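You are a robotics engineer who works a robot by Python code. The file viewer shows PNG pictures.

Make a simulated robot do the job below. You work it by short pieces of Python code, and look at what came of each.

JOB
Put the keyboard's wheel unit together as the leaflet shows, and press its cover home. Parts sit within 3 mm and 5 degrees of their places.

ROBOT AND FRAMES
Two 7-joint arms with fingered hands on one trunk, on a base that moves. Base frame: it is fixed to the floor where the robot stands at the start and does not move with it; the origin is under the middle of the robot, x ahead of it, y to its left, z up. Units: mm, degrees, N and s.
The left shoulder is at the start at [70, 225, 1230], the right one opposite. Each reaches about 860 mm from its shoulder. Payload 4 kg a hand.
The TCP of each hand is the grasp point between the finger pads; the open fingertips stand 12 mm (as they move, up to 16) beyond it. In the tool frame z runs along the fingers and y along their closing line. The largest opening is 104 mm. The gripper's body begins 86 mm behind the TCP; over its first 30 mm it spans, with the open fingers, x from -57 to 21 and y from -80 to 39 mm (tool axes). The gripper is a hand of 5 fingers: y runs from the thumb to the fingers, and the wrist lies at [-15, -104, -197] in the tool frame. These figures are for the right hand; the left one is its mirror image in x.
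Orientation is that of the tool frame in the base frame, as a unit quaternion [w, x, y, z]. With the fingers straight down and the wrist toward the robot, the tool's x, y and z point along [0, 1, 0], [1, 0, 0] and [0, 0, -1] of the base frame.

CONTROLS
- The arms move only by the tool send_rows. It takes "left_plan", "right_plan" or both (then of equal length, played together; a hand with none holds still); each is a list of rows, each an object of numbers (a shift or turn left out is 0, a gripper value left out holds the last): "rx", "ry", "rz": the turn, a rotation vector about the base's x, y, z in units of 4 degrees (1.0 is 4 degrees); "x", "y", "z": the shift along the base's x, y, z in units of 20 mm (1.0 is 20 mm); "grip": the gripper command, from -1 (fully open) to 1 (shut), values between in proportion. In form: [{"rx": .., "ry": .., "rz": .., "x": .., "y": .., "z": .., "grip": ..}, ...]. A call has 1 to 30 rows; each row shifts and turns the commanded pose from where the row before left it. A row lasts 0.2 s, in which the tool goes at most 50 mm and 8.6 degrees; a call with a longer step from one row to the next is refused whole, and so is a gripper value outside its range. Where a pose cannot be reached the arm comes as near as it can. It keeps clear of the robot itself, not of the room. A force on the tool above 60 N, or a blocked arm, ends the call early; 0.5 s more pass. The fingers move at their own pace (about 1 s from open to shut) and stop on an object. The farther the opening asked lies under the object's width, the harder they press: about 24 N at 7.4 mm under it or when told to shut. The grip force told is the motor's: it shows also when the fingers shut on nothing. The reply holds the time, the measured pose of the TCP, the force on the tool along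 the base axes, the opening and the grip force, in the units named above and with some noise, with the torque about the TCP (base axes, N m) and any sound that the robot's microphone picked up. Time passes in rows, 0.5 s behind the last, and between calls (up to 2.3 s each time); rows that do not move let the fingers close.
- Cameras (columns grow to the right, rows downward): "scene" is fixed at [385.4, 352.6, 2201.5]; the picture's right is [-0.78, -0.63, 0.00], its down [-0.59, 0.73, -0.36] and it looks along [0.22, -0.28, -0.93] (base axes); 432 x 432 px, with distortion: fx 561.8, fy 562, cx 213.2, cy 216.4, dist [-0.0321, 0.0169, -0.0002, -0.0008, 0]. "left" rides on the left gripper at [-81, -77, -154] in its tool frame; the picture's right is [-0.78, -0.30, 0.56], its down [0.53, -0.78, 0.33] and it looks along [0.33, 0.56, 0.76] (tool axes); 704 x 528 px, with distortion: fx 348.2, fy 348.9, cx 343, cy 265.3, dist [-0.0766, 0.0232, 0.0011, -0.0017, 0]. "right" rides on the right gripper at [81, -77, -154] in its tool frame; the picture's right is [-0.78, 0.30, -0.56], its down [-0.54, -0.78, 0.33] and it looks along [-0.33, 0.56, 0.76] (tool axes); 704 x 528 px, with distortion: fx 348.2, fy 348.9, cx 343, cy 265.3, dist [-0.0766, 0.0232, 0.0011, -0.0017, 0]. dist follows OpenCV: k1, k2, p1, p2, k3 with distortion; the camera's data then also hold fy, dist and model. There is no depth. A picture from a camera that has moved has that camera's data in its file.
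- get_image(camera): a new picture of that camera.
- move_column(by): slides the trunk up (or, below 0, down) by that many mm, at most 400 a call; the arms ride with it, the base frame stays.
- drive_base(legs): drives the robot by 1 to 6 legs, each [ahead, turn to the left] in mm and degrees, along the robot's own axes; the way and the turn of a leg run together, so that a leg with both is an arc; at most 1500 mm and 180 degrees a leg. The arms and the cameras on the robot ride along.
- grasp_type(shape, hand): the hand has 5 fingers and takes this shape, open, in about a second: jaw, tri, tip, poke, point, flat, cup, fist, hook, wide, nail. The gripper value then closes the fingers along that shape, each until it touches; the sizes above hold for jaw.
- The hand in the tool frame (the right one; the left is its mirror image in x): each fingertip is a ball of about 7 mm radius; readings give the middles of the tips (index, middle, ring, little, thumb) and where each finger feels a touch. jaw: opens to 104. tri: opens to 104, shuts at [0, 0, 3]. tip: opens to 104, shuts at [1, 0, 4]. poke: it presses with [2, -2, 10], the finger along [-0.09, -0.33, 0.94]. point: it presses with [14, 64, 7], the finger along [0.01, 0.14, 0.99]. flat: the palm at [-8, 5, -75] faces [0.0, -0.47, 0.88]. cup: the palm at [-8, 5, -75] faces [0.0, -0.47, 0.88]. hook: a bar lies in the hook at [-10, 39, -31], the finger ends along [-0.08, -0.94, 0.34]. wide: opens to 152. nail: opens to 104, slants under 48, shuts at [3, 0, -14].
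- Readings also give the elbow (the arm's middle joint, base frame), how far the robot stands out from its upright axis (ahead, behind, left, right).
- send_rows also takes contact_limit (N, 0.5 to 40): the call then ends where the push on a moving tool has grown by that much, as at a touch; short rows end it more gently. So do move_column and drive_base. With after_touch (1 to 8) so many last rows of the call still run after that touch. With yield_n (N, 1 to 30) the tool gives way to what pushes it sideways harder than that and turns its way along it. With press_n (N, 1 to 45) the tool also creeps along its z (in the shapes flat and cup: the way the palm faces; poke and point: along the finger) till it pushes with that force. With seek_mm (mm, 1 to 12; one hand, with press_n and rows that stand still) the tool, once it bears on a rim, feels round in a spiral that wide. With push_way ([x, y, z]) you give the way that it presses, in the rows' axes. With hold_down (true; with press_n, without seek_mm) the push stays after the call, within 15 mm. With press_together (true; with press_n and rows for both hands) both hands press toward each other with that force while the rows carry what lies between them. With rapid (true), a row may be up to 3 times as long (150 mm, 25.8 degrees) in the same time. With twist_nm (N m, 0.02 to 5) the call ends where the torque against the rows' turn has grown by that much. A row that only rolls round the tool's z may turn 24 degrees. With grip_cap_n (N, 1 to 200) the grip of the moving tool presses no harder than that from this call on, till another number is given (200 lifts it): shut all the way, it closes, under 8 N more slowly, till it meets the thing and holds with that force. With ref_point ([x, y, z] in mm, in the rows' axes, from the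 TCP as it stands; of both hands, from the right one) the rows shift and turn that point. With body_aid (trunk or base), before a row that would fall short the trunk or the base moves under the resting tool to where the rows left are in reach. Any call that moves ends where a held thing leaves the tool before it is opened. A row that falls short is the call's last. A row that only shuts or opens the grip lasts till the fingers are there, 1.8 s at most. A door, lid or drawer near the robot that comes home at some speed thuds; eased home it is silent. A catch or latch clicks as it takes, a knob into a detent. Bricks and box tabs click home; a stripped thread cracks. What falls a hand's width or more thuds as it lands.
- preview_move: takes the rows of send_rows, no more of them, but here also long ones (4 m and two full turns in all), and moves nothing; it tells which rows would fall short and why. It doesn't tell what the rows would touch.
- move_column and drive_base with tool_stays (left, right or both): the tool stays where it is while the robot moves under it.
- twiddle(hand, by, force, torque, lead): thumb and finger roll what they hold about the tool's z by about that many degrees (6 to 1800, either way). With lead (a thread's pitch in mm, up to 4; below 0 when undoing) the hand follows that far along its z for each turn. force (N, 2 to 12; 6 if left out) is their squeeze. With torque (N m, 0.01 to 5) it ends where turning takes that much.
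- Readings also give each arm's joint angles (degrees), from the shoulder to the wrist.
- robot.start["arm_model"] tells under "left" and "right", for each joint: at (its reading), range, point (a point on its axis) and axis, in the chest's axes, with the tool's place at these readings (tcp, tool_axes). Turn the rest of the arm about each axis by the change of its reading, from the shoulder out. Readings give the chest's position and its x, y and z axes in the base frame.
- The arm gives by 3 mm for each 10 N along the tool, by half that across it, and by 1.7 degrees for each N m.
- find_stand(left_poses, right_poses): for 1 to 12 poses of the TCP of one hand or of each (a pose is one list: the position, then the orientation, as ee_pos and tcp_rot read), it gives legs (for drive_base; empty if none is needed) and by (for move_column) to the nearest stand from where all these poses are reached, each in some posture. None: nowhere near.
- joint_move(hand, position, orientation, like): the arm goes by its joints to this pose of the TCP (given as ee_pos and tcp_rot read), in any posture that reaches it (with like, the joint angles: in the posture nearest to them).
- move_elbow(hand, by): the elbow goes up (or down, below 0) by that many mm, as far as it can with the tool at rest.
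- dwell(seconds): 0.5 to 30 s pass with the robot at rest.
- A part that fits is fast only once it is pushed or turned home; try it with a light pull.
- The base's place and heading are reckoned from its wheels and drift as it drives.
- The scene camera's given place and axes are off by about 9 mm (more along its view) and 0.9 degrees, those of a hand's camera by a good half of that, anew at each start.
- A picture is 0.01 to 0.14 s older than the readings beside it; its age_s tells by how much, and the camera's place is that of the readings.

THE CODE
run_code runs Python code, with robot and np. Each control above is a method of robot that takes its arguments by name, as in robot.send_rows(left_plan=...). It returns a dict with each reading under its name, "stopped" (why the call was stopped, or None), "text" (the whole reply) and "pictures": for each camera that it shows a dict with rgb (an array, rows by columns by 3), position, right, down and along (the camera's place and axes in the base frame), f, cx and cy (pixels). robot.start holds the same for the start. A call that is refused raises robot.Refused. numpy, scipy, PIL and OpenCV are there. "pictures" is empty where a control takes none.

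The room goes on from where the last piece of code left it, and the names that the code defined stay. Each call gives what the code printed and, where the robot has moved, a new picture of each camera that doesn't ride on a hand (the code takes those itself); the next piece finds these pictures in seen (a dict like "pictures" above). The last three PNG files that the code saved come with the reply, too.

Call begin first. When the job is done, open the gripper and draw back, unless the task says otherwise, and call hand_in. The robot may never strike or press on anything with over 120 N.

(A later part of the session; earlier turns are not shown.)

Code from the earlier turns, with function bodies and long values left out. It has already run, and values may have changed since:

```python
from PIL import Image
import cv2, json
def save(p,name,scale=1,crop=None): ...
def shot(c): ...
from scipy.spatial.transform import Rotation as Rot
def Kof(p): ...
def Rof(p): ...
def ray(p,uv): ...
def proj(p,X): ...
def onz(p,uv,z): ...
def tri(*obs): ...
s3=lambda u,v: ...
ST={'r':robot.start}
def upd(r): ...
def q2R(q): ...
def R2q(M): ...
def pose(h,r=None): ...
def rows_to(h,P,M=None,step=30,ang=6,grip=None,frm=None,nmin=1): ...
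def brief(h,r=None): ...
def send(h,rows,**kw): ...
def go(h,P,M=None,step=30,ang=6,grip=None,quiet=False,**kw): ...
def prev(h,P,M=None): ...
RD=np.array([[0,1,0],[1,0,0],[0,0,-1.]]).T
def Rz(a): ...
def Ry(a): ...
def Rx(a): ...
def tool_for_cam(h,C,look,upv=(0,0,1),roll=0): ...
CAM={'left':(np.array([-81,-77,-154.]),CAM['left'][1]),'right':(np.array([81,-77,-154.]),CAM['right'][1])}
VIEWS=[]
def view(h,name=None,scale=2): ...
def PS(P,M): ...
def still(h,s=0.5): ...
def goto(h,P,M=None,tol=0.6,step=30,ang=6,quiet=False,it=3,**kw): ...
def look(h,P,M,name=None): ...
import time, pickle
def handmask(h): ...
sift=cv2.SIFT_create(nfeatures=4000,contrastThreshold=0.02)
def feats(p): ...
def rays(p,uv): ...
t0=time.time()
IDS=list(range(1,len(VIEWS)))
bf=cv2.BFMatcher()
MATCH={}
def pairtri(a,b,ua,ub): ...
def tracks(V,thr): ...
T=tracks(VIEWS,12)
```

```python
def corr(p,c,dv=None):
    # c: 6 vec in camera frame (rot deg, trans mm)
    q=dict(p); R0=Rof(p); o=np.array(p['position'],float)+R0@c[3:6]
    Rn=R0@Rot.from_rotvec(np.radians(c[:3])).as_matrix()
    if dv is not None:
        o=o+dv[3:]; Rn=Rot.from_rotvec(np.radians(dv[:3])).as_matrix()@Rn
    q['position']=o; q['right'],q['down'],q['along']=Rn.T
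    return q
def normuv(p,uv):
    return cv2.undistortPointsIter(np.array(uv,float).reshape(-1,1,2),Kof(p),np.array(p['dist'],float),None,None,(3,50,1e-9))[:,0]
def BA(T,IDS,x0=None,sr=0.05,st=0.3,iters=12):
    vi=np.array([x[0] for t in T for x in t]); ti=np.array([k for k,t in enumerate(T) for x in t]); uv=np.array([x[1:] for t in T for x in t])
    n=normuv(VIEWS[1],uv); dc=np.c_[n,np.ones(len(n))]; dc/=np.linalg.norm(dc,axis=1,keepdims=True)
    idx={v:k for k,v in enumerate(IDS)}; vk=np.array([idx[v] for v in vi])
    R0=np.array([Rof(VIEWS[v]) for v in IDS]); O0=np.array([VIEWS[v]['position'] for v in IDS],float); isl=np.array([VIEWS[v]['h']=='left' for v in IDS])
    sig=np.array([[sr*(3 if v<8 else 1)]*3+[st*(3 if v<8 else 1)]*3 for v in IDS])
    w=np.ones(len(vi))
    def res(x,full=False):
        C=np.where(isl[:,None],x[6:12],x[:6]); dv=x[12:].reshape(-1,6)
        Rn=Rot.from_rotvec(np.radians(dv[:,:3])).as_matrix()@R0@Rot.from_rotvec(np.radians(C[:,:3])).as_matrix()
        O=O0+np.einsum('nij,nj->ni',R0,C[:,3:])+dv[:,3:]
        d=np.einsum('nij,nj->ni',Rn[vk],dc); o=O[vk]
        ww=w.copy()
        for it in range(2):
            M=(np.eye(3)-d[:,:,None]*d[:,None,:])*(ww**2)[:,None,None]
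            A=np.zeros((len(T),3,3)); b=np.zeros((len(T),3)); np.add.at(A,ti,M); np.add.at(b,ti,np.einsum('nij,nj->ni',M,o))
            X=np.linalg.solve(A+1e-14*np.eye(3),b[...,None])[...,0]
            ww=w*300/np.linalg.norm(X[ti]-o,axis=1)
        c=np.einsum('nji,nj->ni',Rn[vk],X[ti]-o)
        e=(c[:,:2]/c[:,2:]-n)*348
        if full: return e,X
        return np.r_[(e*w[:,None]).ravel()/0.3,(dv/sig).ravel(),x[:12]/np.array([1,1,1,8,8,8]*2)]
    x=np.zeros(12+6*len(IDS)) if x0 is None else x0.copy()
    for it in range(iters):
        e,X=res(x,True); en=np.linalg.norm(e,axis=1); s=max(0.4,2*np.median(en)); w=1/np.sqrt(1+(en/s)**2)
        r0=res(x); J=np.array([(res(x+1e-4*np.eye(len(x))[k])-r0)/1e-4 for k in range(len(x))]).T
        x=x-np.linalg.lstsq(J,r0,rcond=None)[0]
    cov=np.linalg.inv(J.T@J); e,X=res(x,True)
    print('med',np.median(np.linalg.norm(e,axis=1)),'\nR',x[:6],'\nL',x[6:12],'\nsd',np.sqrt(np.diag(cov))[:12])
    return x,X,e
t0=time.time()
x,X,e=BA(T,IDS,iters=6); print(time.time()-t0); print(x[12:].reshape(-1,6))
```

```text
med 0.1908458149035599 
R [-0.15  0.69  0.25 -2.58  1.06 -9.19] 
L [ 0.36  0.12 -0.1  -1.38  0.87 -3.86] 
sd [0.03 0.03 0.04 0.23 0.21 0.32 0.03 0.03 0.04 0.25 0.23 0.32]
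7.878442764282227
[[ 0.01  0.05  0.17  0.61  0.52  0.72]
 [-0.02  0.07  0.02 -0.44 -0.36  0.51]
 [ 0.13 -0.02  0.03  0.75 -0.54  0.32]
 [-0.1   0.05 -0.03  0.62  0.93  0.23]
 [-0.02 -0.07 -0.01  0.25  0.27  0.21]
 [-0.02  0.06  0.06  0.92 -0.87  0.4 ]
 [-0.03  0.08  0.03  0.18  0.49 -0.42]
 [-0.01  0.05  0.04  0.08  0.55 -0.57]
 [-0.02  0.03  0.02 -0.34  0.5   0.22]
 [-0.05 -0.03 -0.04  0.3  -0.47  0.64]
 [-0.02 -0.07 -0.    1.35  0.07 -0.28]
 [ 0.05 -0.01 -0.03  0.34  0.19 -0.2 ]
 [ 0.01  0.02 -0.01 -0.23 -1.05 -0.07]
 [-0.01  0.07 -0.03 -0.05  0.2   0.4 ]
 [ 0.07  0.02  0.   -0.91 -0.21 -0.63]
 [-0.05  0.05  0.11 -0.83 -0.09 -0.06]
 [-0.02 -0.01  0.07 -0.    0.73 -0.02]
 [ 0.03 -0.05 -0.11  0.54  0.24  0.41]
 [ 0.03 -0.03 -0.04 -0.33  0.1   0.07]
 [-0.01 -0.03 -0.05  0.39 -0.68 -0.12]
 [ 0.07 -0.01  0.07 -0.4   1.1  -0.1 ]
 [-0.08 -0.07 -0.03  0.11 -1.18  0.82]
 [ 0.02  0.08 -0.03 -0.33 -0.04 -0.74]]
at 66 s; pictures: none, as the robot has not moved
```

```python
CC={'right':x[:6].copy(),'left':x[6:12].copy()}
DV={v:x[12:].reshape(-1,6)[k] for k,v in enumerate(IDS)}
CV={v:corr(VIEWS[v],CC[VIEWS[v]['h']],DV[v]) for v in IDS}
T=tracks(CV,1.2); print(len(T))
x,X,e=BA(T,IDS,x0=x,sr=0.06,st=0.6,iters=5); print(x[12:].reshape(-1,6))
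CC={'right':x[:6].copy(),'left':x[6:12].copy()}
DV={v:x[12:].reshape(-1,6)[k] for k,v in enumerate(IDS)}
CV={v:corr(VIEWS[v],CC[VIEWS[v]['h']],DV[v]) for v in IDS}
XT=X
# nominal mounts
for h in ('right','left'):
    vs=[VIEWS[v] for v in IDS if VIEWS[v]['h']==h]
    t=np.array([p['pose'][1].T@(p['position']-p['pose'][0]) for p in vs]); Rm=Rot.from_matrix([p['pose'][1].T@Rof(p) for p in vs])
    print(h,t.mean(0),t.std(0),np.degrees((Rm*Rm.mean().inv()).magnitude()))
    CAM[h]=(t.mean(0),Rm.mean().as_matrix())
def toolof(p):
    M=Rof(p)@CAM[p['h']][1].T; return p['position']-M@CAM[p['h']][0],M
def draw(p,name,pts=(),segs=(),circ=(),crop=None,scale=4,gamma=1.0):
    im=p['rgb']
    if gamma!=1: im=(255*(im/255.)**gamma).astype(np.uint8)
    if crop is None: crop=(0,0,im.shape[1],im.shape[0])
    crop=[int(round(c)) for c in crop]
    im=np.array(Image.fromarray(im).crop(crop).resize(((crop[2]-crop[0])*scale,(crop[3]-crop[1])*scale),Image.BICUBIC))
    f=lambda X:((proj(p,X)-crop[:2]+.5)*scale-.5)
    for X in pts:
        u=f(X)[0]; cv2.drawMarker(im,(int(round(u[0])),int(round(u[1]))),(255,0,255),cv2.MARKER_CROSS,9,1)
    for s in segs:
        u=f(np.array(s)); cv2.polylines(im,[np.round(u*16).astype(np.int32)],False,(255,255,0),1,cv2.LINE_AA,4)
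    for X,rad in circ:
        u=f(X)[0]; a=np.linspace(0,2*np.pi,40); d=np.array(X)-p['position']; d/=np.linalg.norm(d); e1=np.cross(d,[0.1,0.2,1]); e1/=np.linalg.norm(e1); e2=np.cross(d,e1)
        u=f(np.array(X)+rad*(np.outer(np.cos(a),e1)+np.outer(np.sin(a),e2))); cv2.polylines(im,[np.round(u*16).astype(np.int32)],False,(0,255,0),1,cv2.LINE_AA,4)
    if name: Image.fromarray(im).save(name)
    return im
for h,vv,nm,cr in (('right',9,'a.png',(270,190,470,470)),('left',17,'b.png',(230,190,430,470))):
    p=corr(VIEWS[vv],CC[h]); P,M=toolof(VIEWS[vv]); tips=np.array(ST['r'][h+'_fingertips'])@M.T+P
    draw(p,nm,pts=tips,circ=[(t,7) for t in tips],crop=cr,scale=4,gamma=0.7)
```

```text
1776
med 0.1744447086483619 
R [-0.15  0.68  0.26 -2.57  1.1  -9.05] 
L [ 0.35  0.11 -0.1  -1.3   0.91 -3.68] 
sd [0.04 0.04 0.05 0.44 0.39 0.59 0.04 0.04 0.05 0.45 0.42 0.59]
[[ 0.01  0.05  0.17  0.66  0.56  0.7 ]
 [-0.02  0.07  0.02 -0.4  -0.27  0.52]
 [ 0.14 -0.01  0.03  0.84 -0.62  0.3 ]
 [-0.1   0.06 -0.03  0.69  0.86  0.31]
 [-0.03 -0.07 -0.02  0.22  0.29  0.32]
 [-0.02  0.07  0.06  0.98 -0.82  0.49]
 [-0.04  0.06  0.03  0.21  0.58 -0.57]
 [-0.02  0.03  0.05  0.08  0.63 -0.78]
 [-0.03  0.03  0.02 -0.32  0.56  0.19]
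 [-0.06  0.02 -0.03  0.31 -0.49  1.  ]
 [-0.03 -0.05 -0.    1.51  0.06 -0.05]
 [ 0.05  0.01 -0.03  0.38  0.19 -0.08]
 [ 0.02  0.02 -0.01 -0.16 -1.21 -0.07]
 [-0.01  0.08 -0.03  0.05  0.07  0.41]
 [ 0.08 -0.03 -0.01 -1.07 -0.16 -1.09]
 [-0.05  0.03  0.1  -0.91 -0.1  -0.05]
 [-0.03 -0.01  0.06  0.    0.82 -0.04]
 [ 0.03 -0.04 -0.13  0.55  0.38  0.49]
 [ 0.02 -0.04 -0.04 -0.27  0.2   0.08]
 [-0.   -0.03 -0.05  0.39 -0.67 -0.14]
 [ 0.06 -0.01  0.07 -0.38  1.21 -0.13]
 [-0.03 -0.07 -0.    0.03 -1.4   1.14]
 [ 0.    0.05  0.   -0.54 -0.15 -1.11]]
right [  81.55  -76.83 -154.07] [0.6  0.88 1.04] [0.13 0.05 0.22 0.13 0.09 0.21 0.12 0.07 0.09 0.12 0.22 0.14 0.09 0.14 0.08]
left [ -80.45  -76.79 -154.74] [0.79 1.15 0.87] [0.21 0.14 0.08 0.11 0.13 0.07 0.16 0.1 ]
at 66 s; pictures: a.png, b.png
```

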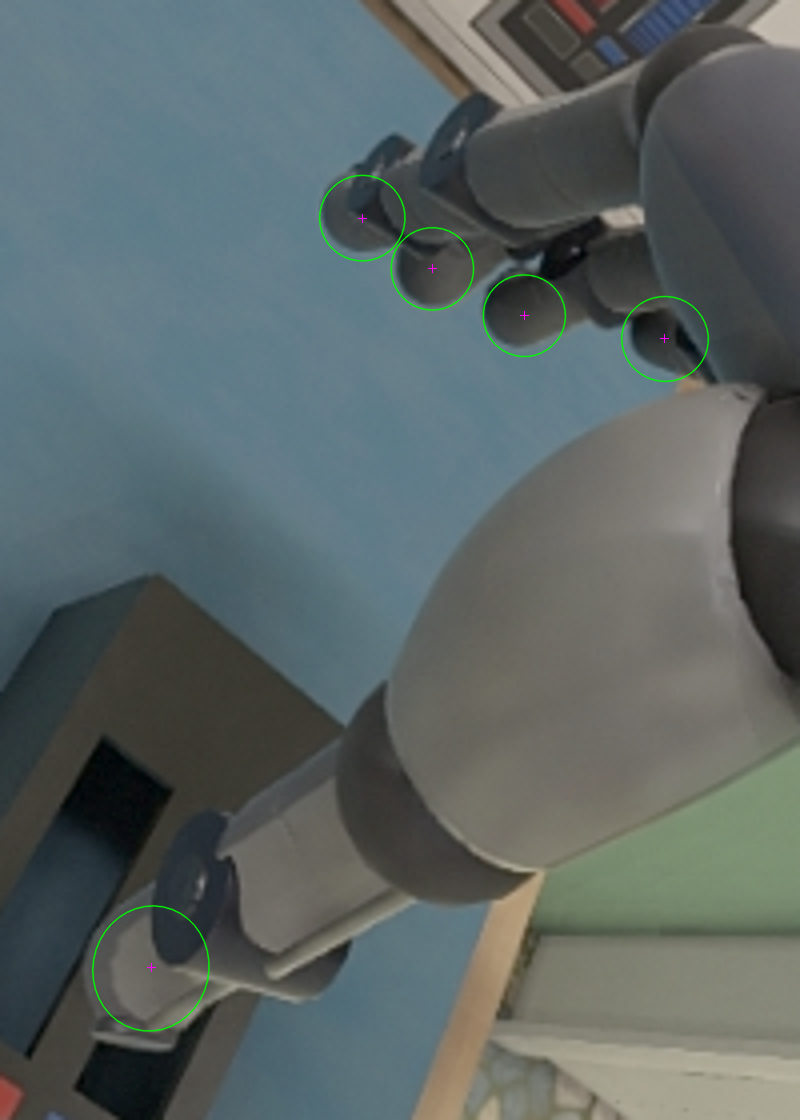

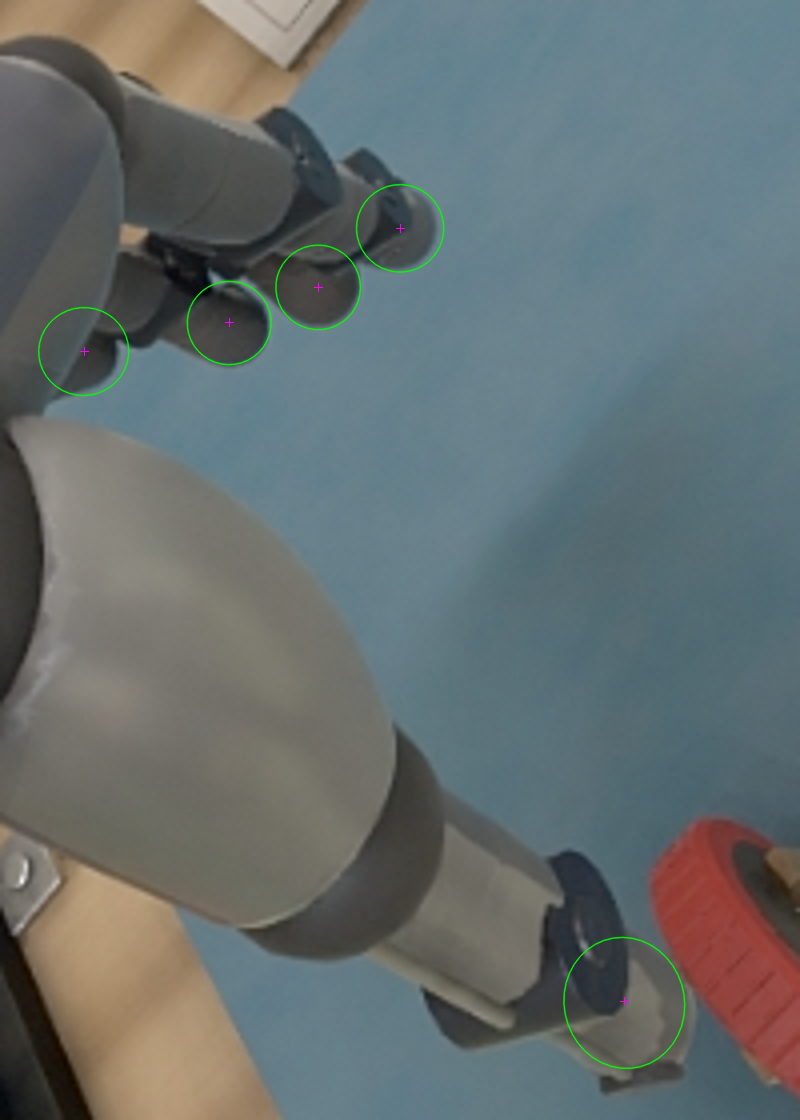

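```python
h2=lambda u,v:((u+.5)/2-.5,(v+.5)/2-.5)
def T2(*o):
    X,e=tri(*[(CV[v],h2(u,w)) for v,u,w in o]); print(X,e); return X
print('plate corners')
T2((2,336,514),(4,330,485),(11,439,668),(22,1009,402),(19,913,810),(5,110,743))
T2((2,461,653),(4,199,664),(11,483,839),(22,923,294),(19,951,643),(7,248,958),(10,203,966))
T2((2,553,377),(4,615,655),(11,708,591),(22,757,561),(7,273,440),(5,458,929))
T2((2,643,495),(4,544,831),(7,471,563),(19,686,568))
print('mat corners')
T2((4,533,90),(5,455,222),(11,258,275),(14,632,26))
T2((11,797,224),(14,944,325),(3,877,277),(10,269,187))
T2((1,751,965),(19,1123,271),(22,794,25))
print('cover top')
T2((14,335,503),(19,1031,357),(22,783,103))
T2((14,601,661),(19,803,321),(22,624,238),(1,679,494))
T2((14,221,656),(19,1045,279),(22,744,61))
T2((14,544,807),(19,833,255),(22,602,188),(1,773,560))
print('pcb top')
T2((1,399,586),(3,441,730),(14,471,383))
T2((1,501,647),(3,424,868),(19,981,422),(22,792,160))
print('axles')
T2((2,216,155),(4,599,298),(5,479,491),(11,462,378))
T2((2,340,306),(4,532,404),(5,369,640),(11,499,492))
for v in IDS:
    P,M=toolof(corr(VIEWS[v],np.zeros(6),DV[v])); P2,M2=toolof(VIEWS[v]); print(v,VIEWS[v]['pose'][0]-P,P2-P)
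```

```text
plate corners
[631.47  87.04 895.4 ] [0.57 0.25 0.69 0.52 1.03 0.7 ]
[631.57  16.37 896.41] [0.25 0.37 0.54 0.69 0.08 0.41 0.35]
[754.74  86.21 896.4 ] [0.27 0.14 0.56 0.24 0.21 0.3 ]
[754.24  14.93 894.55] [0.97 0.83 0.36 0.46]
mat corners
[586.77 349.92 891.21] [0.18 0.13 0.31 0.32]
[942.59 344.32 893.55] [0.78 0.68 0.24 0.5 ]
[ 581.12 -247.99  888.93] [0.73 0.74 1.26]
cover top
[ 626.91 -114.15  934.49] [0.79 1.51 1.14]
[ 735.71 -116.16  934.99] [0.6  0.73 1.2  0.78]
[ 626.64 -172.    934.22] [0.18 0.73 0.62]
[ 735.27 -171.55  935.47] [0.53 0.44 0.49 0.73]
pcb top
[641.6  -38.36 929.42] [0.16 0.15 0.1 ]
[641.27 -78.15 927.9 ] [0.55 1.07 0.63 0.31]
axles
[673.97 215.54 923.46] [0.66 0.34 0.26 0.27]
[673.66 145.93 923.56] [0.43 0.26 0.37 0.39]
1 [-0.3  -1.49  0.83] [-0.77 -0.83 -0.62]
2 [ 0.45 -0.54 -0.44] [ 0.58  0.3  -0.41]
3 [-0.61 -0.29  0.76] [-0.85  0.19 -0.43]
4 [-0.9  -0.74 -1.58] [-0.56 -0.55 -0.09]
5 [-0.58  0.28  0.8 ] [-0.44 -0.18 -0.37]
6 [ 0.32  0.95 -0.2 ] [-0.79  0.76 -0.35]
7 [ 0.6   0.32 -1.21] [-0.09 -0.52  0.6 ]
8 [ 0.67  0.17 -0.99] [-0.07 -0.64  0.79]
9 [ 0.38 -0.66  0.21] [ 0.37 -0.51 -0.18]
10 [-0.41  0.55  0.11] [-0.25  0.7  -0.98]
11 [-0.33  0.52  0.54] [-1.67  0.04  0.03]
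12 [ 0.25  0.08 -0.76] [-0.36 -0.22  0.1 ]
13 [-0.8  -0.64  1.06] [0.21 1.18 0.08]
14 [ 0.05 -1.   -0.63] [ 0.12 -0.02 -0.29]
15 [-0.07 -1.25  0.23] [ 0.97 -0.03  1.01]
16 [-1.11 -0.31 -0.69] [1.12 0.08 0.17]
17 [ 0.95 -0.15 -0.68] [ 0.01 -0.83  0.04]
18 [-1.04 -1.23 -0.28] [-0.69 -0.08 -0.6 ]
19 [ 0.25  0.07 -0.6 ] [ 0.2  -0.22 -0.1 ]
20 [ 0.   -0.25  0.84] [-0.46  0.81  0.06]
21 [ 0.73 -0.2  -0.83] [ 0.27 -1.46  0.2 ]
22 [ 0.86 -0.84  0.92] [-0.21  1.47 -1.27]
23 [-0.6   0.44  0.89] [0.67 0.15 1.2 ]
at 66 s; pictures: none, as the robot has not moved
```

```python
def ortho(p,O,U,V,ur,vr,ppm=8,grid=10,gamma=0.8,label=''):
    # plane O+u*U+v*V ; columns: u from ur[0] to ur[1]; rows: v from vr[0] to vr[1]
    nu=int(abs(ur[1]-ur[0])*ppm); nv=int(abs(vr[1]-vr[0])*ppm)
    us=np.linspace(ur[0],ur[1],nu+1); vs=np.linspace(vr[0],vr[1],nv+1)
    uu,vv=np.meshgrid(us,vs); X=np.array(O,float)+uu[...,None]*np.array(U,float)+vv[...,None]*np.array(V,float)
    c=(X.reshape(-1,3)-p['position'])@Rof(p); a=c[:,0]/c[:,2]; b=c[:,1]/c[:,2]; r2=a*a+b*b; k1,k2,p1,p2,k3=p['dist']
    k=1+k1*r2+k2*r2*r2; mx=(a*k+2*p1*a*b+p2*(r2+2*a*a))*p['f']+p['cx']; my=(b*k+p1*(r2+2*b*b)+2*p2*a*b)*p['fy']+p['cy']
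    im=(255*(p['rgb']/255.)**gamma).astype(np.uint8)
    im=cv2.remap(im,mx.reshape(uu.shape).astype(np.float32),my.reshape(uu.shape).astype(np.float32),cv2.INTER_CUBIC)
    if grid:
        ov=im.copy()
        for g in np.arange(np.ceil(min(ur)/grid)*grid,max(ur)+.01,grid):
            i=int(round((g-ur[0])/(ur[1]-ur[0])*nu)); cv2.line(ov,(i,0),(i,nv),(255,255,0),1); cv2.putText(im,'%g'%g,(i+2,12),0,0.4,(255,0,255),1,cv2.LINE_AA); cv2.putText(ov,'%g'%g,(i+2,12),0,0.4,(255,0,255),1,cv2.LINE_AA)
        for g in np.arange(np.ceil(min(vr)/grid)*grid,max(vr)+.01,grid):
            i=int(round((g-vr[0])/(vr[1]-vr[0])*nv)); cv2.line(ov,(0,i),(nu,i),(255,255,0),1); cv2.putText(im,'%g'%g,(2,i-2),0,0.4,(255,0,255),1,cv2.LINE_AA); cv2.putText(ov,'%g'%g,(2,i-2),0,0.4,(255,0,255),1,cv2.LINE_AA)
        im=cv2.addWeighted(im,0.65,ov,0.35,0)
    if label: cv2.putText(im,str(label),(nu-120,nv-6),0,0.6,(0,255,0),2,cv2.LINE_AA)
    return im
def topv(p,z,xr,yr,**k): return ortho(p,(0,0,z),(0,1,0),(1,0,0),(max(yr),min(yr)),(max(xr),min(xr)),**k)
def sidev(p,y,xr,zr,**k): return ortho(p,(0,y,0),(1,0,0),(0,0,1),(min(xr),max(xr)),(max(zr),min(zr)),**k)
def frontv(p,x,yr,zr,**k): return ortho(p,(x,0,0),(0,1,0),(0,0,1),(max(yr),min(yr)),(max(zr),min(zr)),**k)
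def sheet(ims,name,nc=2):
    H=max(i.shape[0] for i in ims)+4; W=max(i.shape[1] for i in ims)+4; nr=-(-len(ims)//nc)
    o=np.zeros((H*nr,W*nc,3),np.uint8)
    for k,i in enumerate(ims): o[(k//nc)*H:(k//nc)*H+i.shape[0],(k%nc)*W:(k%nc)*W+i.shape[1]]=i
    Image.fromarray(o).save(name)
sheet([topv(CV[v],896,(620,770),(5,95),ppm=7,label=v) for v in (8,21)],'a.png',2)
sheet([topv(CV[v],910,(720,760),(15,90),ppm=9,label=v) for v in (8,5,21,6,4,20)],'b.png',2)
def around(p,X,rad=40,scale=8,**k):
    u=proj(p,X)[0]; return draw(p,None,crop=(u[0]-rad,u[1]-rad,u[0]+rad,u[1]+rad),scale=scale,**k)
sheet([around(CV[v],(738,51,905),rad=45,scale=5,gamma=0.7) for v in (8,9,1,10,18,17,21,22,13)],'c.png',3)
```

```text
at 66 s; pictures: a.png, b.png, c.png
```

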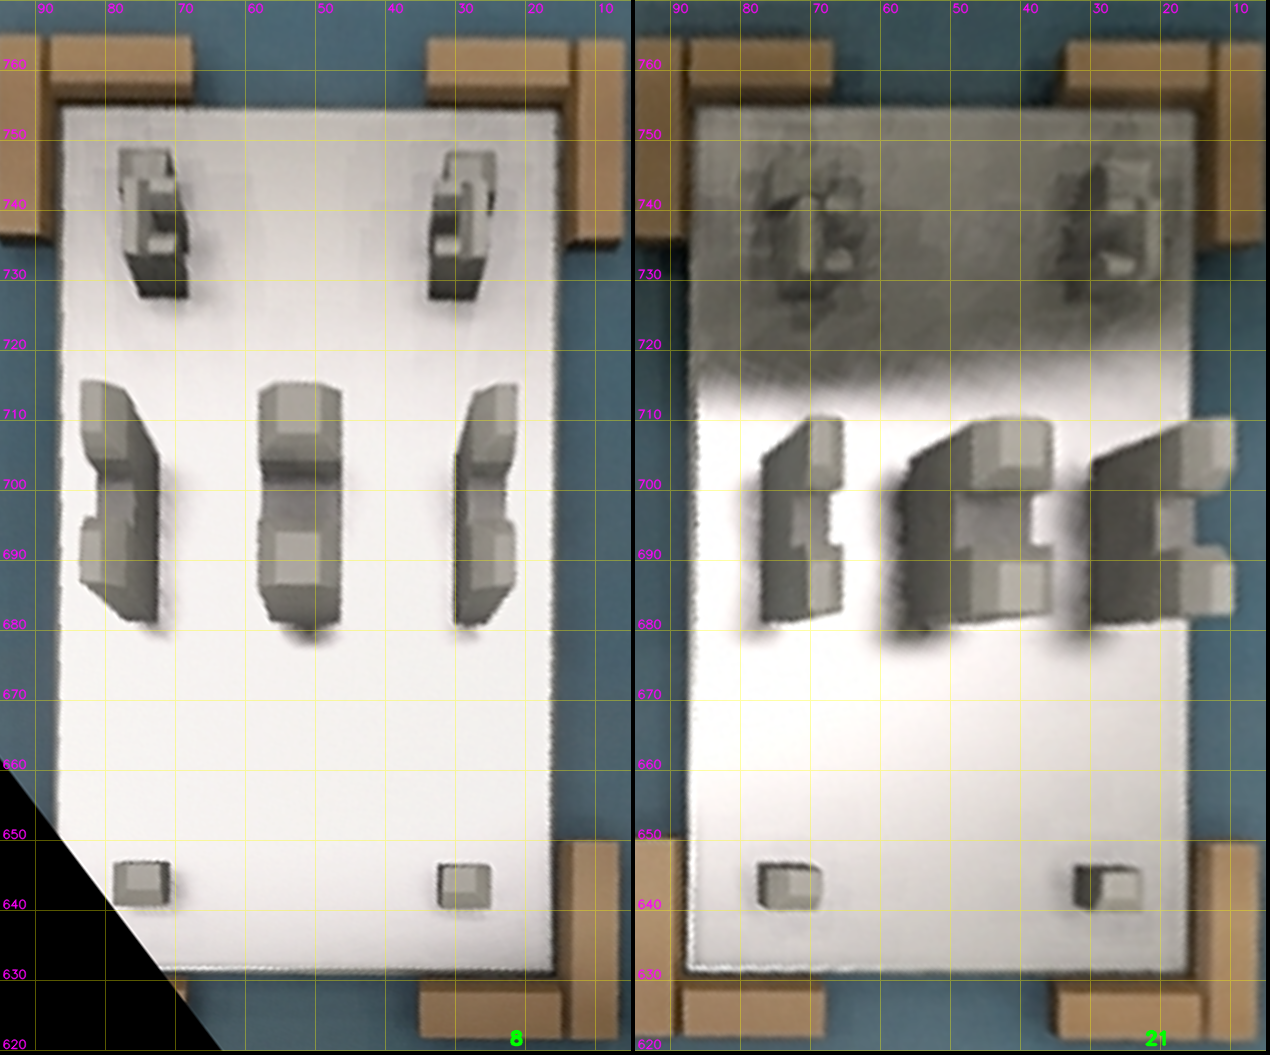

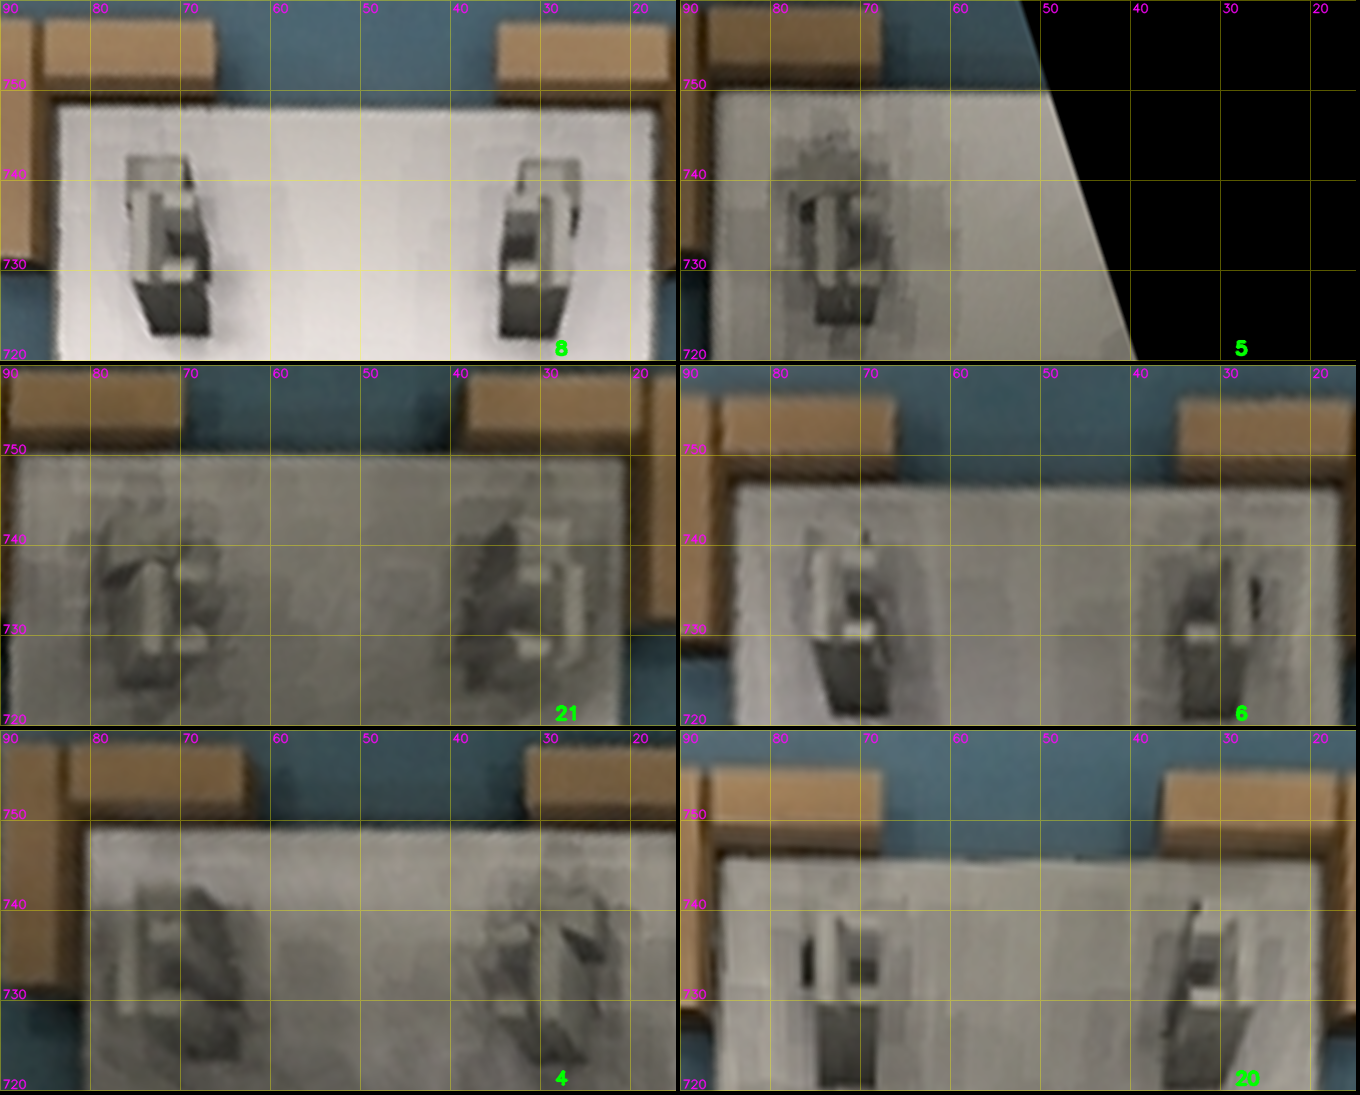

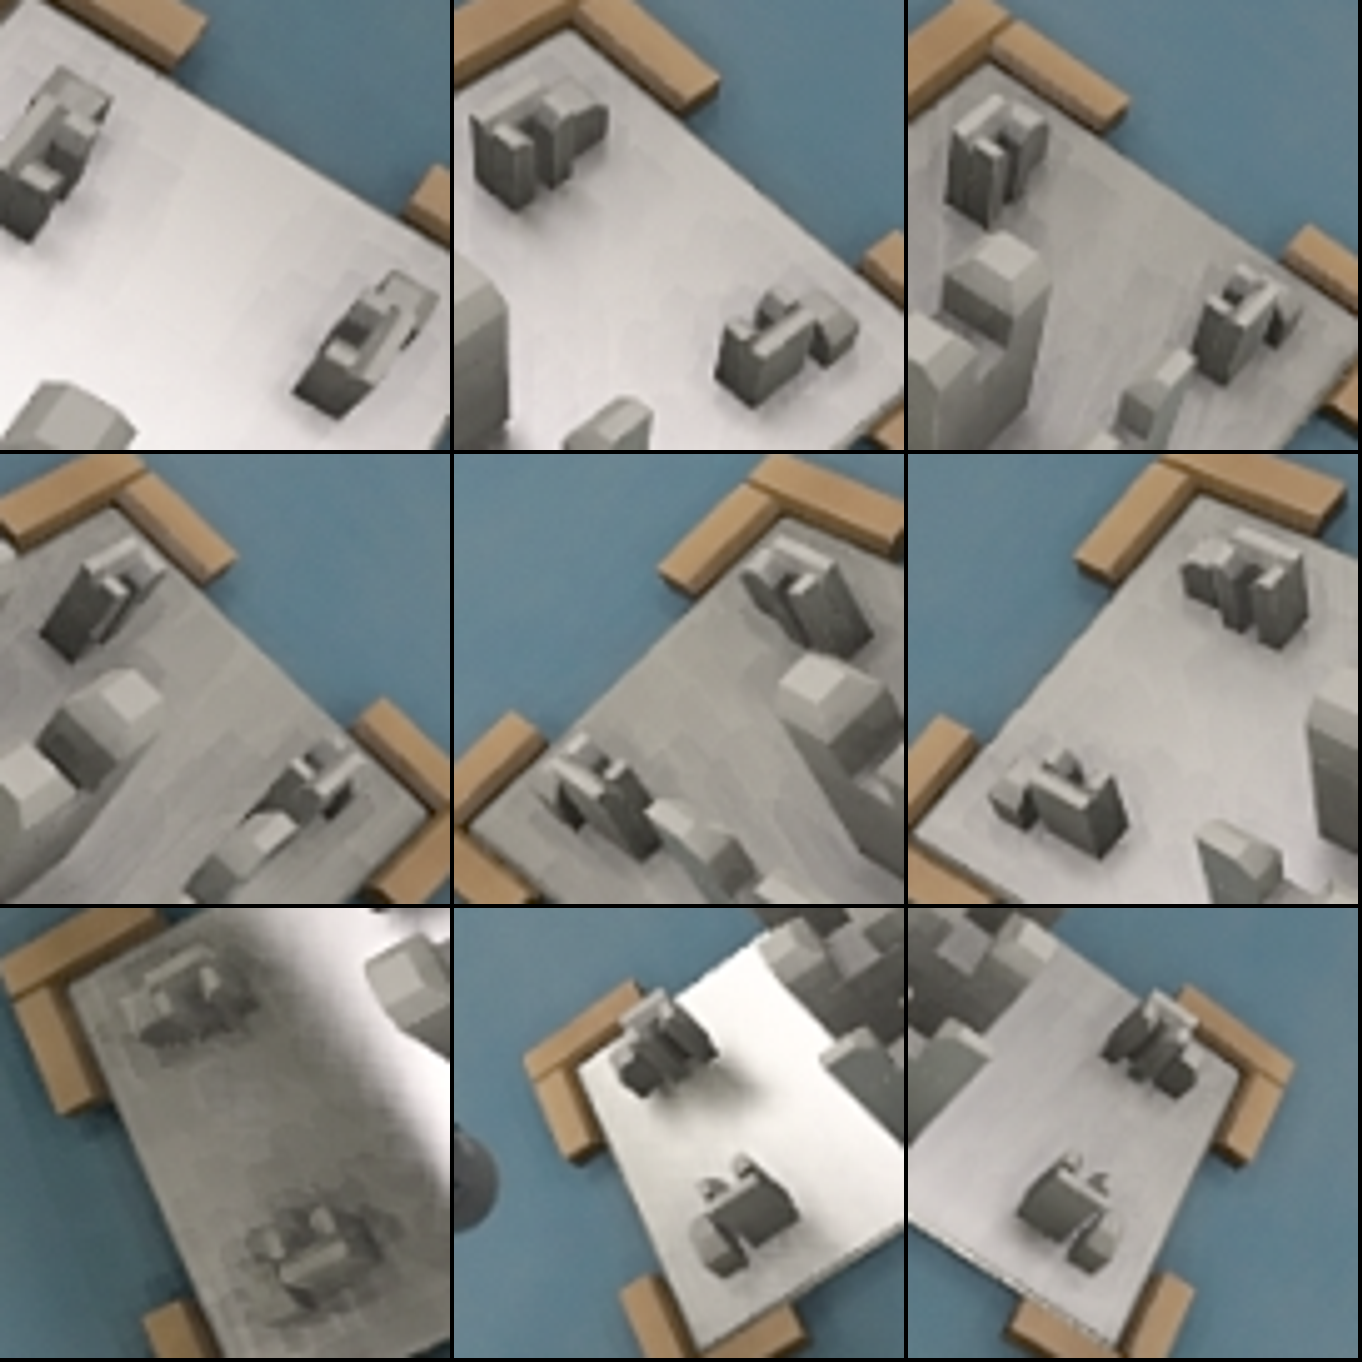

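```python
sheet([sidev(CV[v],y,(670,755),(888,945),ppm=8,label='%d %g'%(v,y)) for v,y in ((14,26),(13,26),(22,76.7),(23,76.7),(11,72.3),(19,30.3))],'a.png',2)
sheet([sidev(CV[v],y,(635,715),(885,955),ppm=6,label='%d %g'%(v,y)) for v,y in ((14,151),(4,151),(23,165),(13,151),(4,220),(11,220))]+[topv(CV[v],922,(640,710),(130,190) if k else (195,255),ppm=6,label=v) for v,k in ((16,0),(22,0),(19,1))],'b.png',3)
sheet([frontv(CV[v],640.6,(-88,-28),(885,940),ppm=8,label=v) for v in (1,2)]+[topv(CV[v],929,(620,660),(-88,-28),ppm=8,label=v) for v in (9,19,14,15)],'c.png',2)
```

```text
at 66 s; pictures: a.png, b.png, c.png
```

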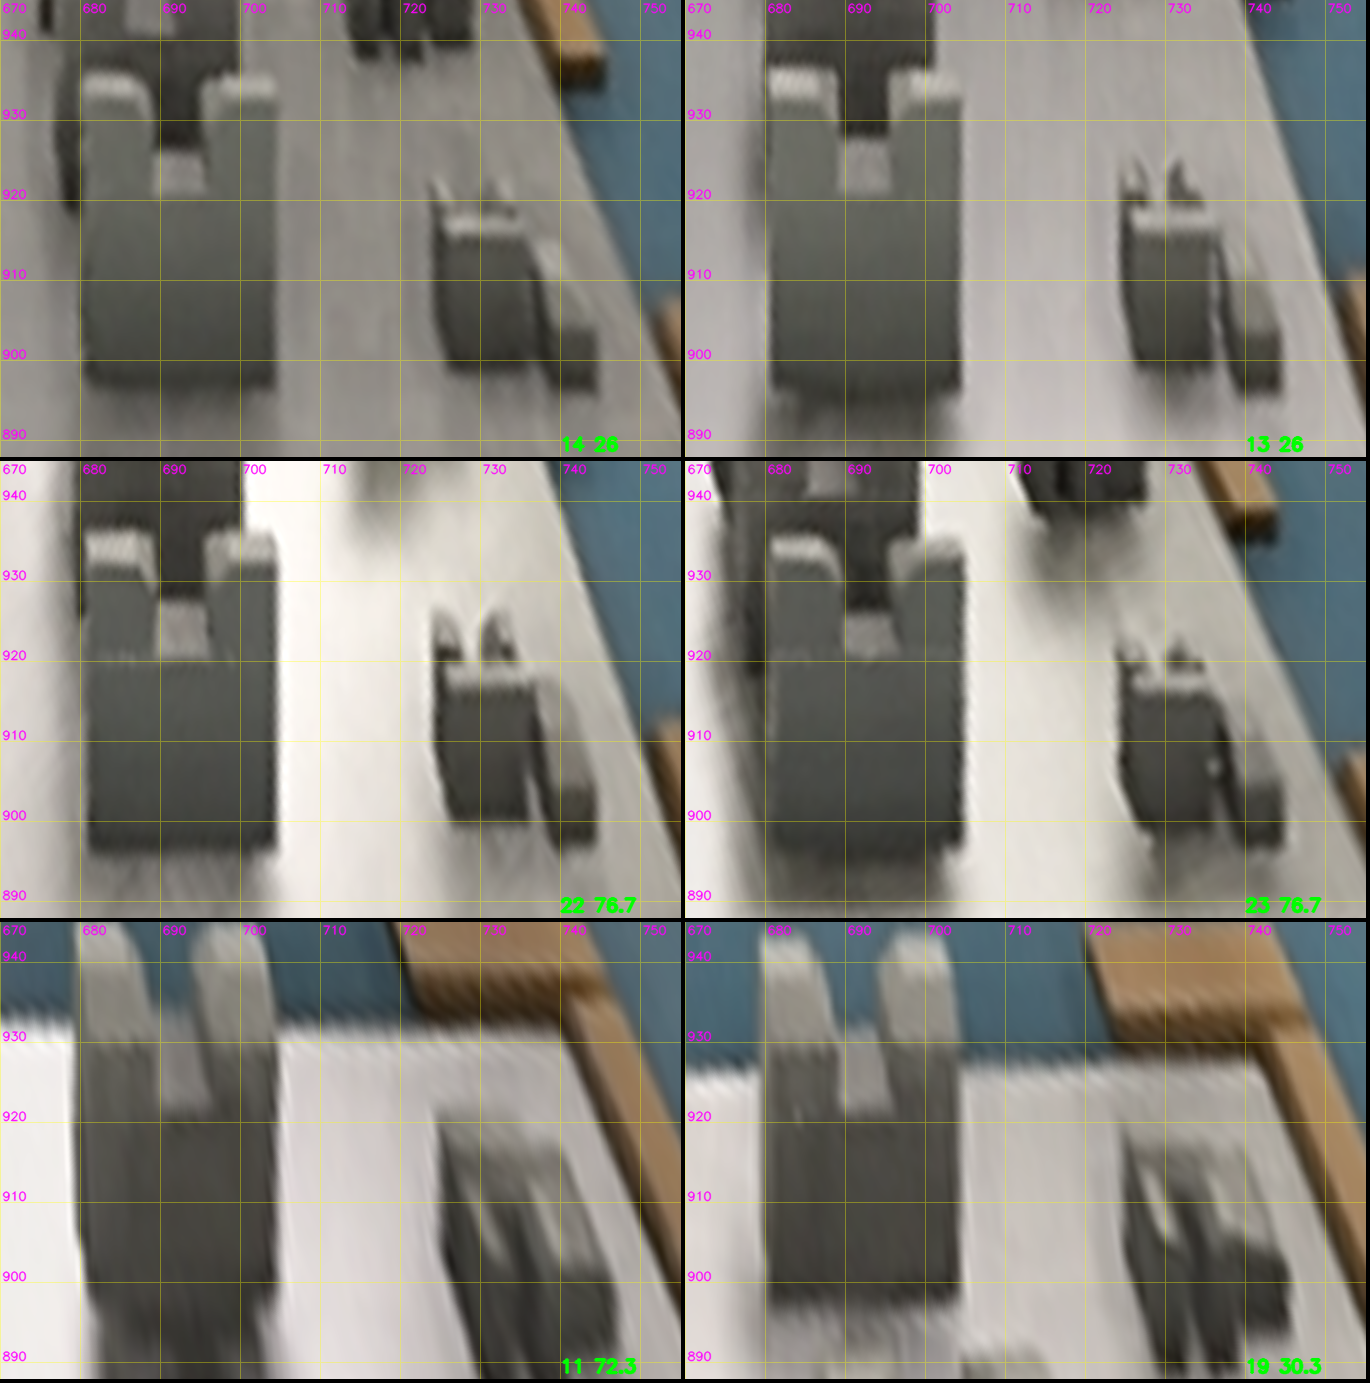

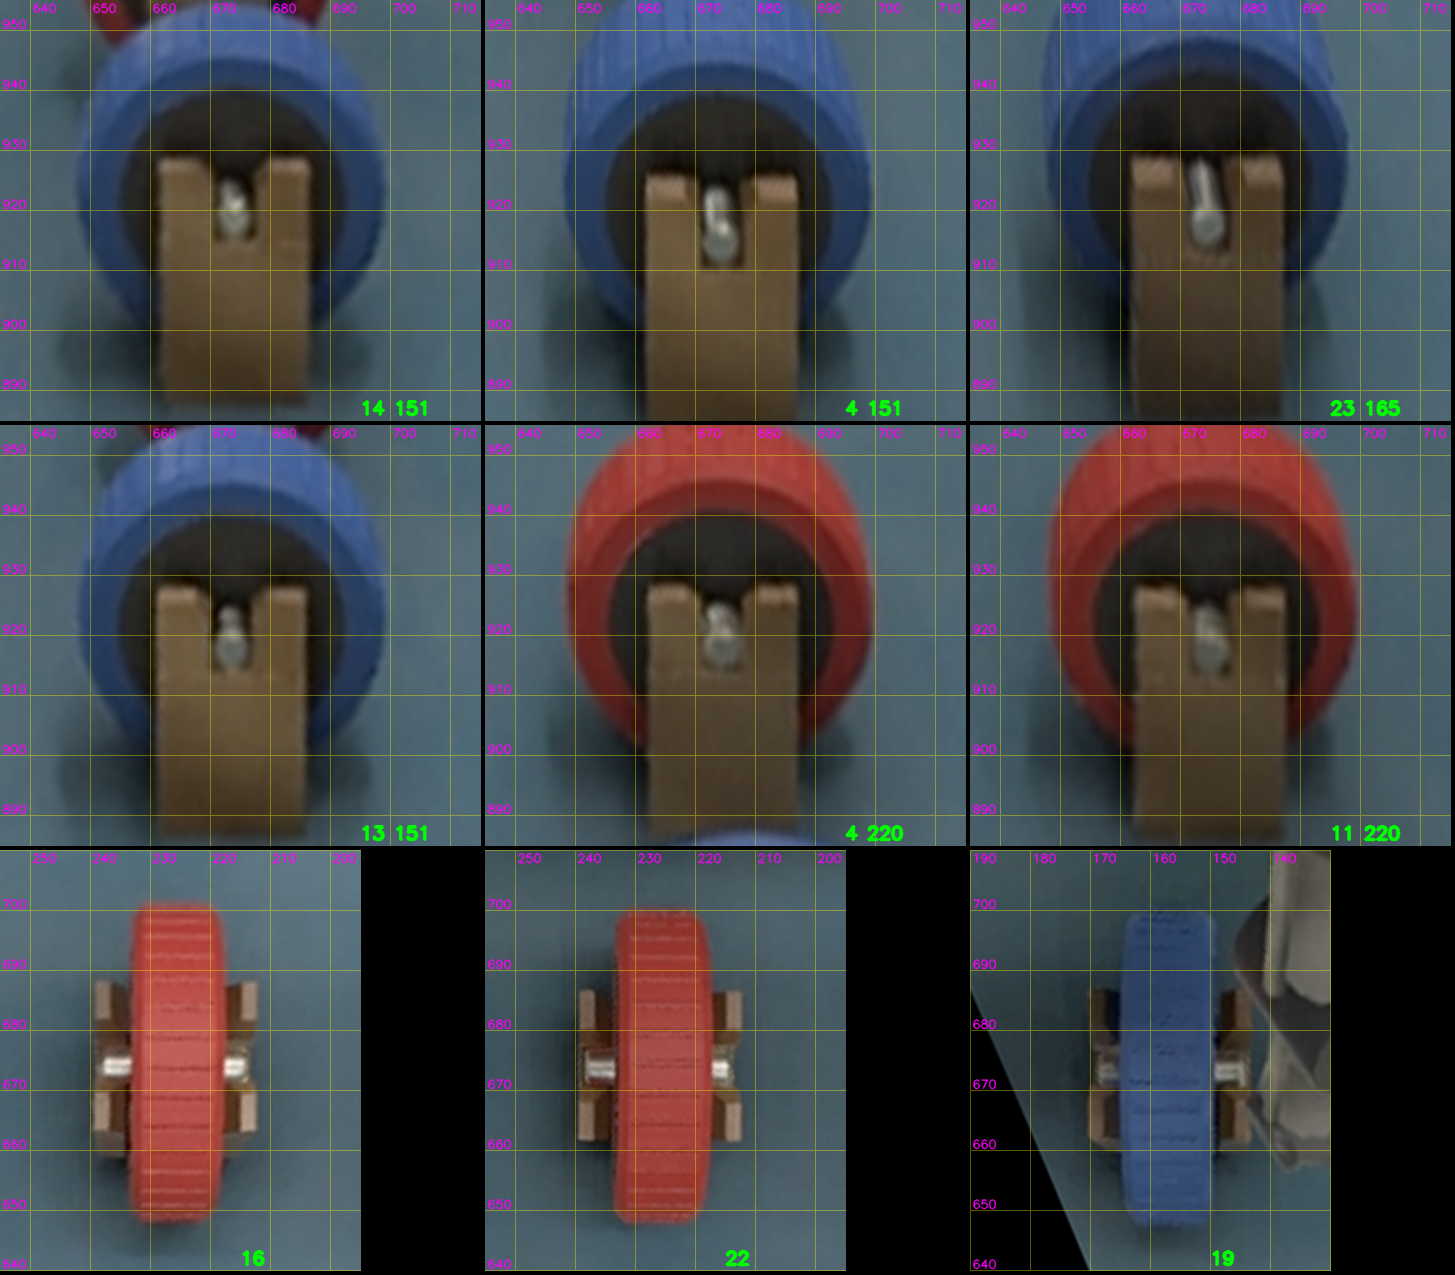

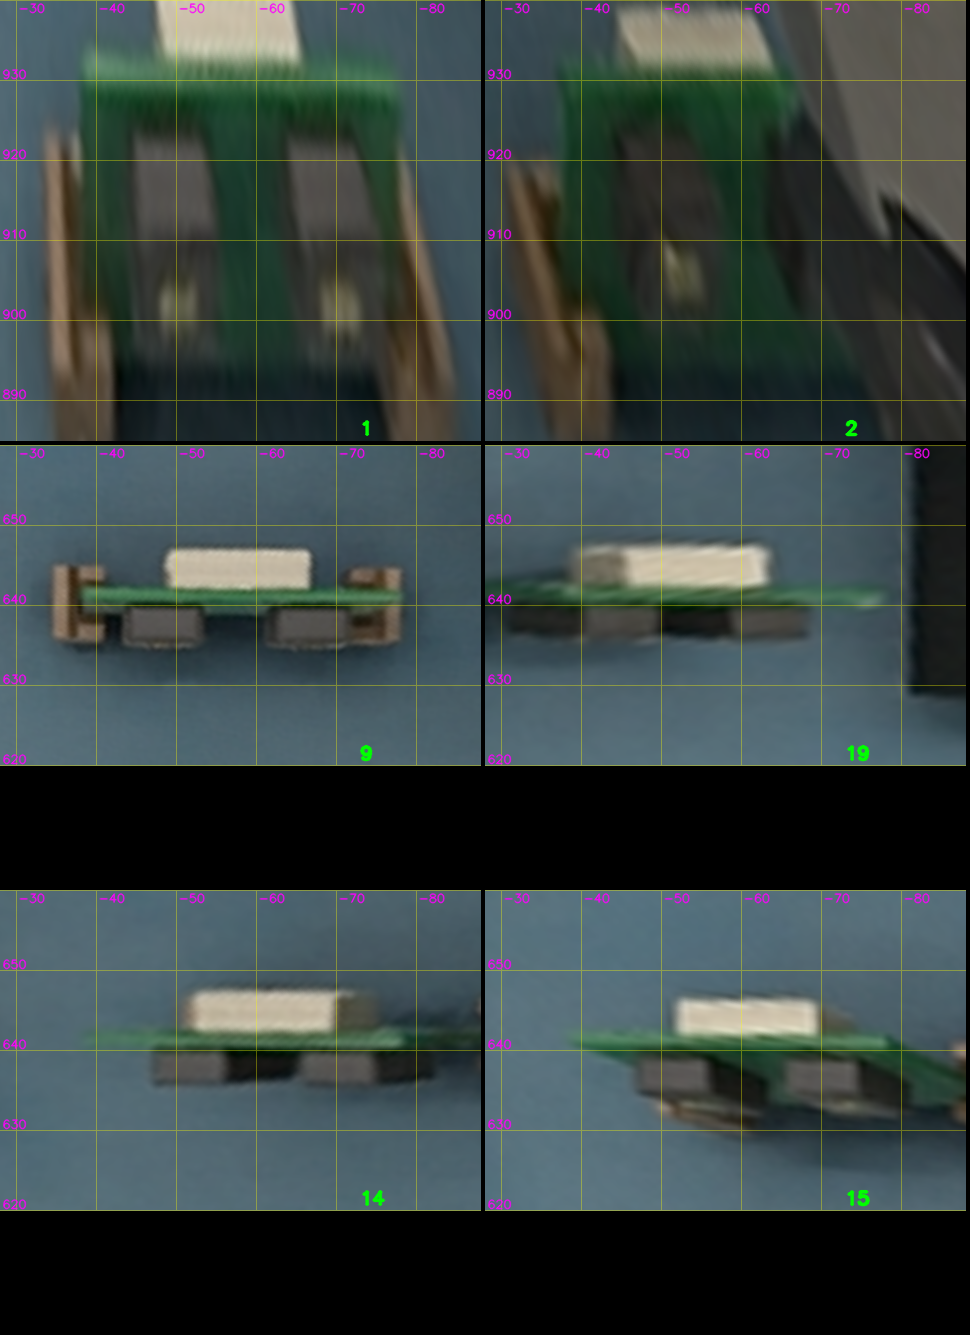

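```python
r=upd(robot.grasp_type(shape='tip',hand='right')); print(r['right_fingertips'],r['right_width'])
r=upd(robot.grasp_type(shape='fist',hand='left')); print(r['left_fingertips'],r['left_width'])
def G(w): return float(np.clip(1-2*w/104,-1,1))
def grip(h,w,n=1,**kw):
    r=upd(robot.send_rows(**{h+'_plan':[{'grip':G(w)}]+[{'x':0.}]*(n-1)},**kw)); print('w',r[h+'_width'],'gf',r[h+'_grip_force'],'F',r[h+'_force'],r[h+'_fingertips'],r['stopped']); return r
for w in (70,52,30,20,10): grip('right',w)
def handpts(h,P,M,shape='fist'):
    lo,hi={'fist':([-58,-52,-129],[28,41,-12]),'jaw':([-58,-68,-129],[24,74,11])}[shape]
    pts=[[a,b,c] for a in (lo[0],hi[0]) for b in (lo[1],hi[1]) for c in (lo[2],hi[2])]+[[-15,-104,-197],[81,-77,-154]]
    pts=np.array(pts,float)
    if h=='left': pts[:,0]*=-1
    return pts@M.T+P
def aim(h,C,X,px,roll=0):
    # camera at C, target X appears at pixel px
    C=np.array(C,float); z=np.array(X,float)-C; z/=np.linalg.norm(z); xx=np.cross(z,(0,0,1)); xx/=np.linalg.norm(xx); Rc=np.array([xx,np.cross(z,xx),z]).T@Rz(roll)
    d=np.array([(px[0]-343)/348,(px[1]-265)/348,1]); d/=np.linalg.norm(d)
    ax=np.cross(d,[0,0,1]); Q=Rot.from_rotvec(ax/np.linalg.norm(ax)*np.arccos(d[2])).as_matrix()
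    M=Rc@Q@CAM[h][1].T
    return C-M@CAM[h][0],M
for roll in (0,20,40):
    P,M=aim('left',(690,190,1030),(690,0,990),(520,330),roll); print(P,np.degrees(Rot.from_matrix(M@RD.T).as_rotvec()),handpts('left',P,M).min(0),handpts('left',P,M)[-2]); prev('left',P,M)
```

```text
[[-0.1, 57.8, 3.0], [-8.4, -2.9, -46.3], [-25.2, -7.4, -53.3], [-36.5, -9.5, -57.6], [-0.3, -58.6, 2.4]] 103.4
[[-6.0, -5.7, -56.2], [9.4, -8.6, -56.6], [24.9, -9.8, -58.5], [38.5, -9.5, -60.9], [-20.8, 21.8, -19.7]] 0.1
w 69.3 gf 0.1 F [-0.3, -1.0, 0.5] [[-0.7, 39.0, 3.8], [-8.5, -4.3, -47.5], [-24.4, -7.7, -55.2], [-35.5, -8.7, -61.5], [-0.1, -42.4, 2.5]] None
w 49.8 gf 0.0 F [-0.5, 1.1, 1.0] [[-1.2, 32.2, 4.4], [-8.5, -4.3, -47.5], [-25.1, -6.8, -55.4], [-36.2, -8.4, -62.2], [0.5, -33.4, 3.0]] None
w 27.5 gf 0.1 F [-0.1, 1.1, 0.0] [[0.4, 20.6, 4.0], [-8.5, -4.3, -47.5], [-24.0, -7.0, -54.6], [-36.2, -8.4, -62.2], [-0.3, -22.2, 2.9]] None
w 19.5 gf 0.0 F [0.7, -0.3, -0.2] [[-0.4, 15.7, 2.9], [-8.5, -4.3, -47.5], [-24.0, -7.0, -54.6], [-36.2, -8.4, -62.2], [-0.1, -16.9, 2.8]] None
w 6.6 gf 0.0 F [0.4, 0.2, -0.3] [[0.9, 11.9, 3.6], [-8.5, -4.3, -47.5], [-26.1, -7.1, -55.3], [-36.2, -8.4, -62.2], [-0.1, -11.6, 2.8]] None
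[774.32  23.54 991.31] [-65.1  -29.26 -58.02] [689.32  16.26 926.3 ] [765.33 246.18 977.02]
every row is in reach
left fingertips at the last pose, as now bent (base frame): [[776.0, 78.0, 1013.0], [788.0, 79.0, 1004.0], [802.0, 86.0, 996.0], [812.0, 91.0, 991.0], [770.0, 32.0, 1023.0]]
[ 770.46   17.56 1019.74] [-56.75 -42.68 -73.26] [689.37  11.09 967.84] [ 782.47  240.08 1005.97]
every row is in reach
left fingertips at the last pose, as now bent (base frame): [[769.0, 72.0, 1041.0], [784.0, 72.0, 1037.0], [800.0, 78.0, 1034.0], [812.0, 82.0, 1033.0], [757.0, 27.0, 1048.0]]
[ 756.89   12.21 1045.16] [-46.57 -55.96 -87.77] [689.5    1.84 999.53] [ 788.47  233.14 1038.92]
every row is in reach
left fingertips at the last pose, as now bent (base frame): [[752.0, 67.0, 1065.0], [767.0, 66.0, 1066.0], [783.0, 71.0, 1069.0], [795.0, 74.0, 1072.0], [735.0, 23.0, 1067.0]]
at 75 s; pictures: scene
```

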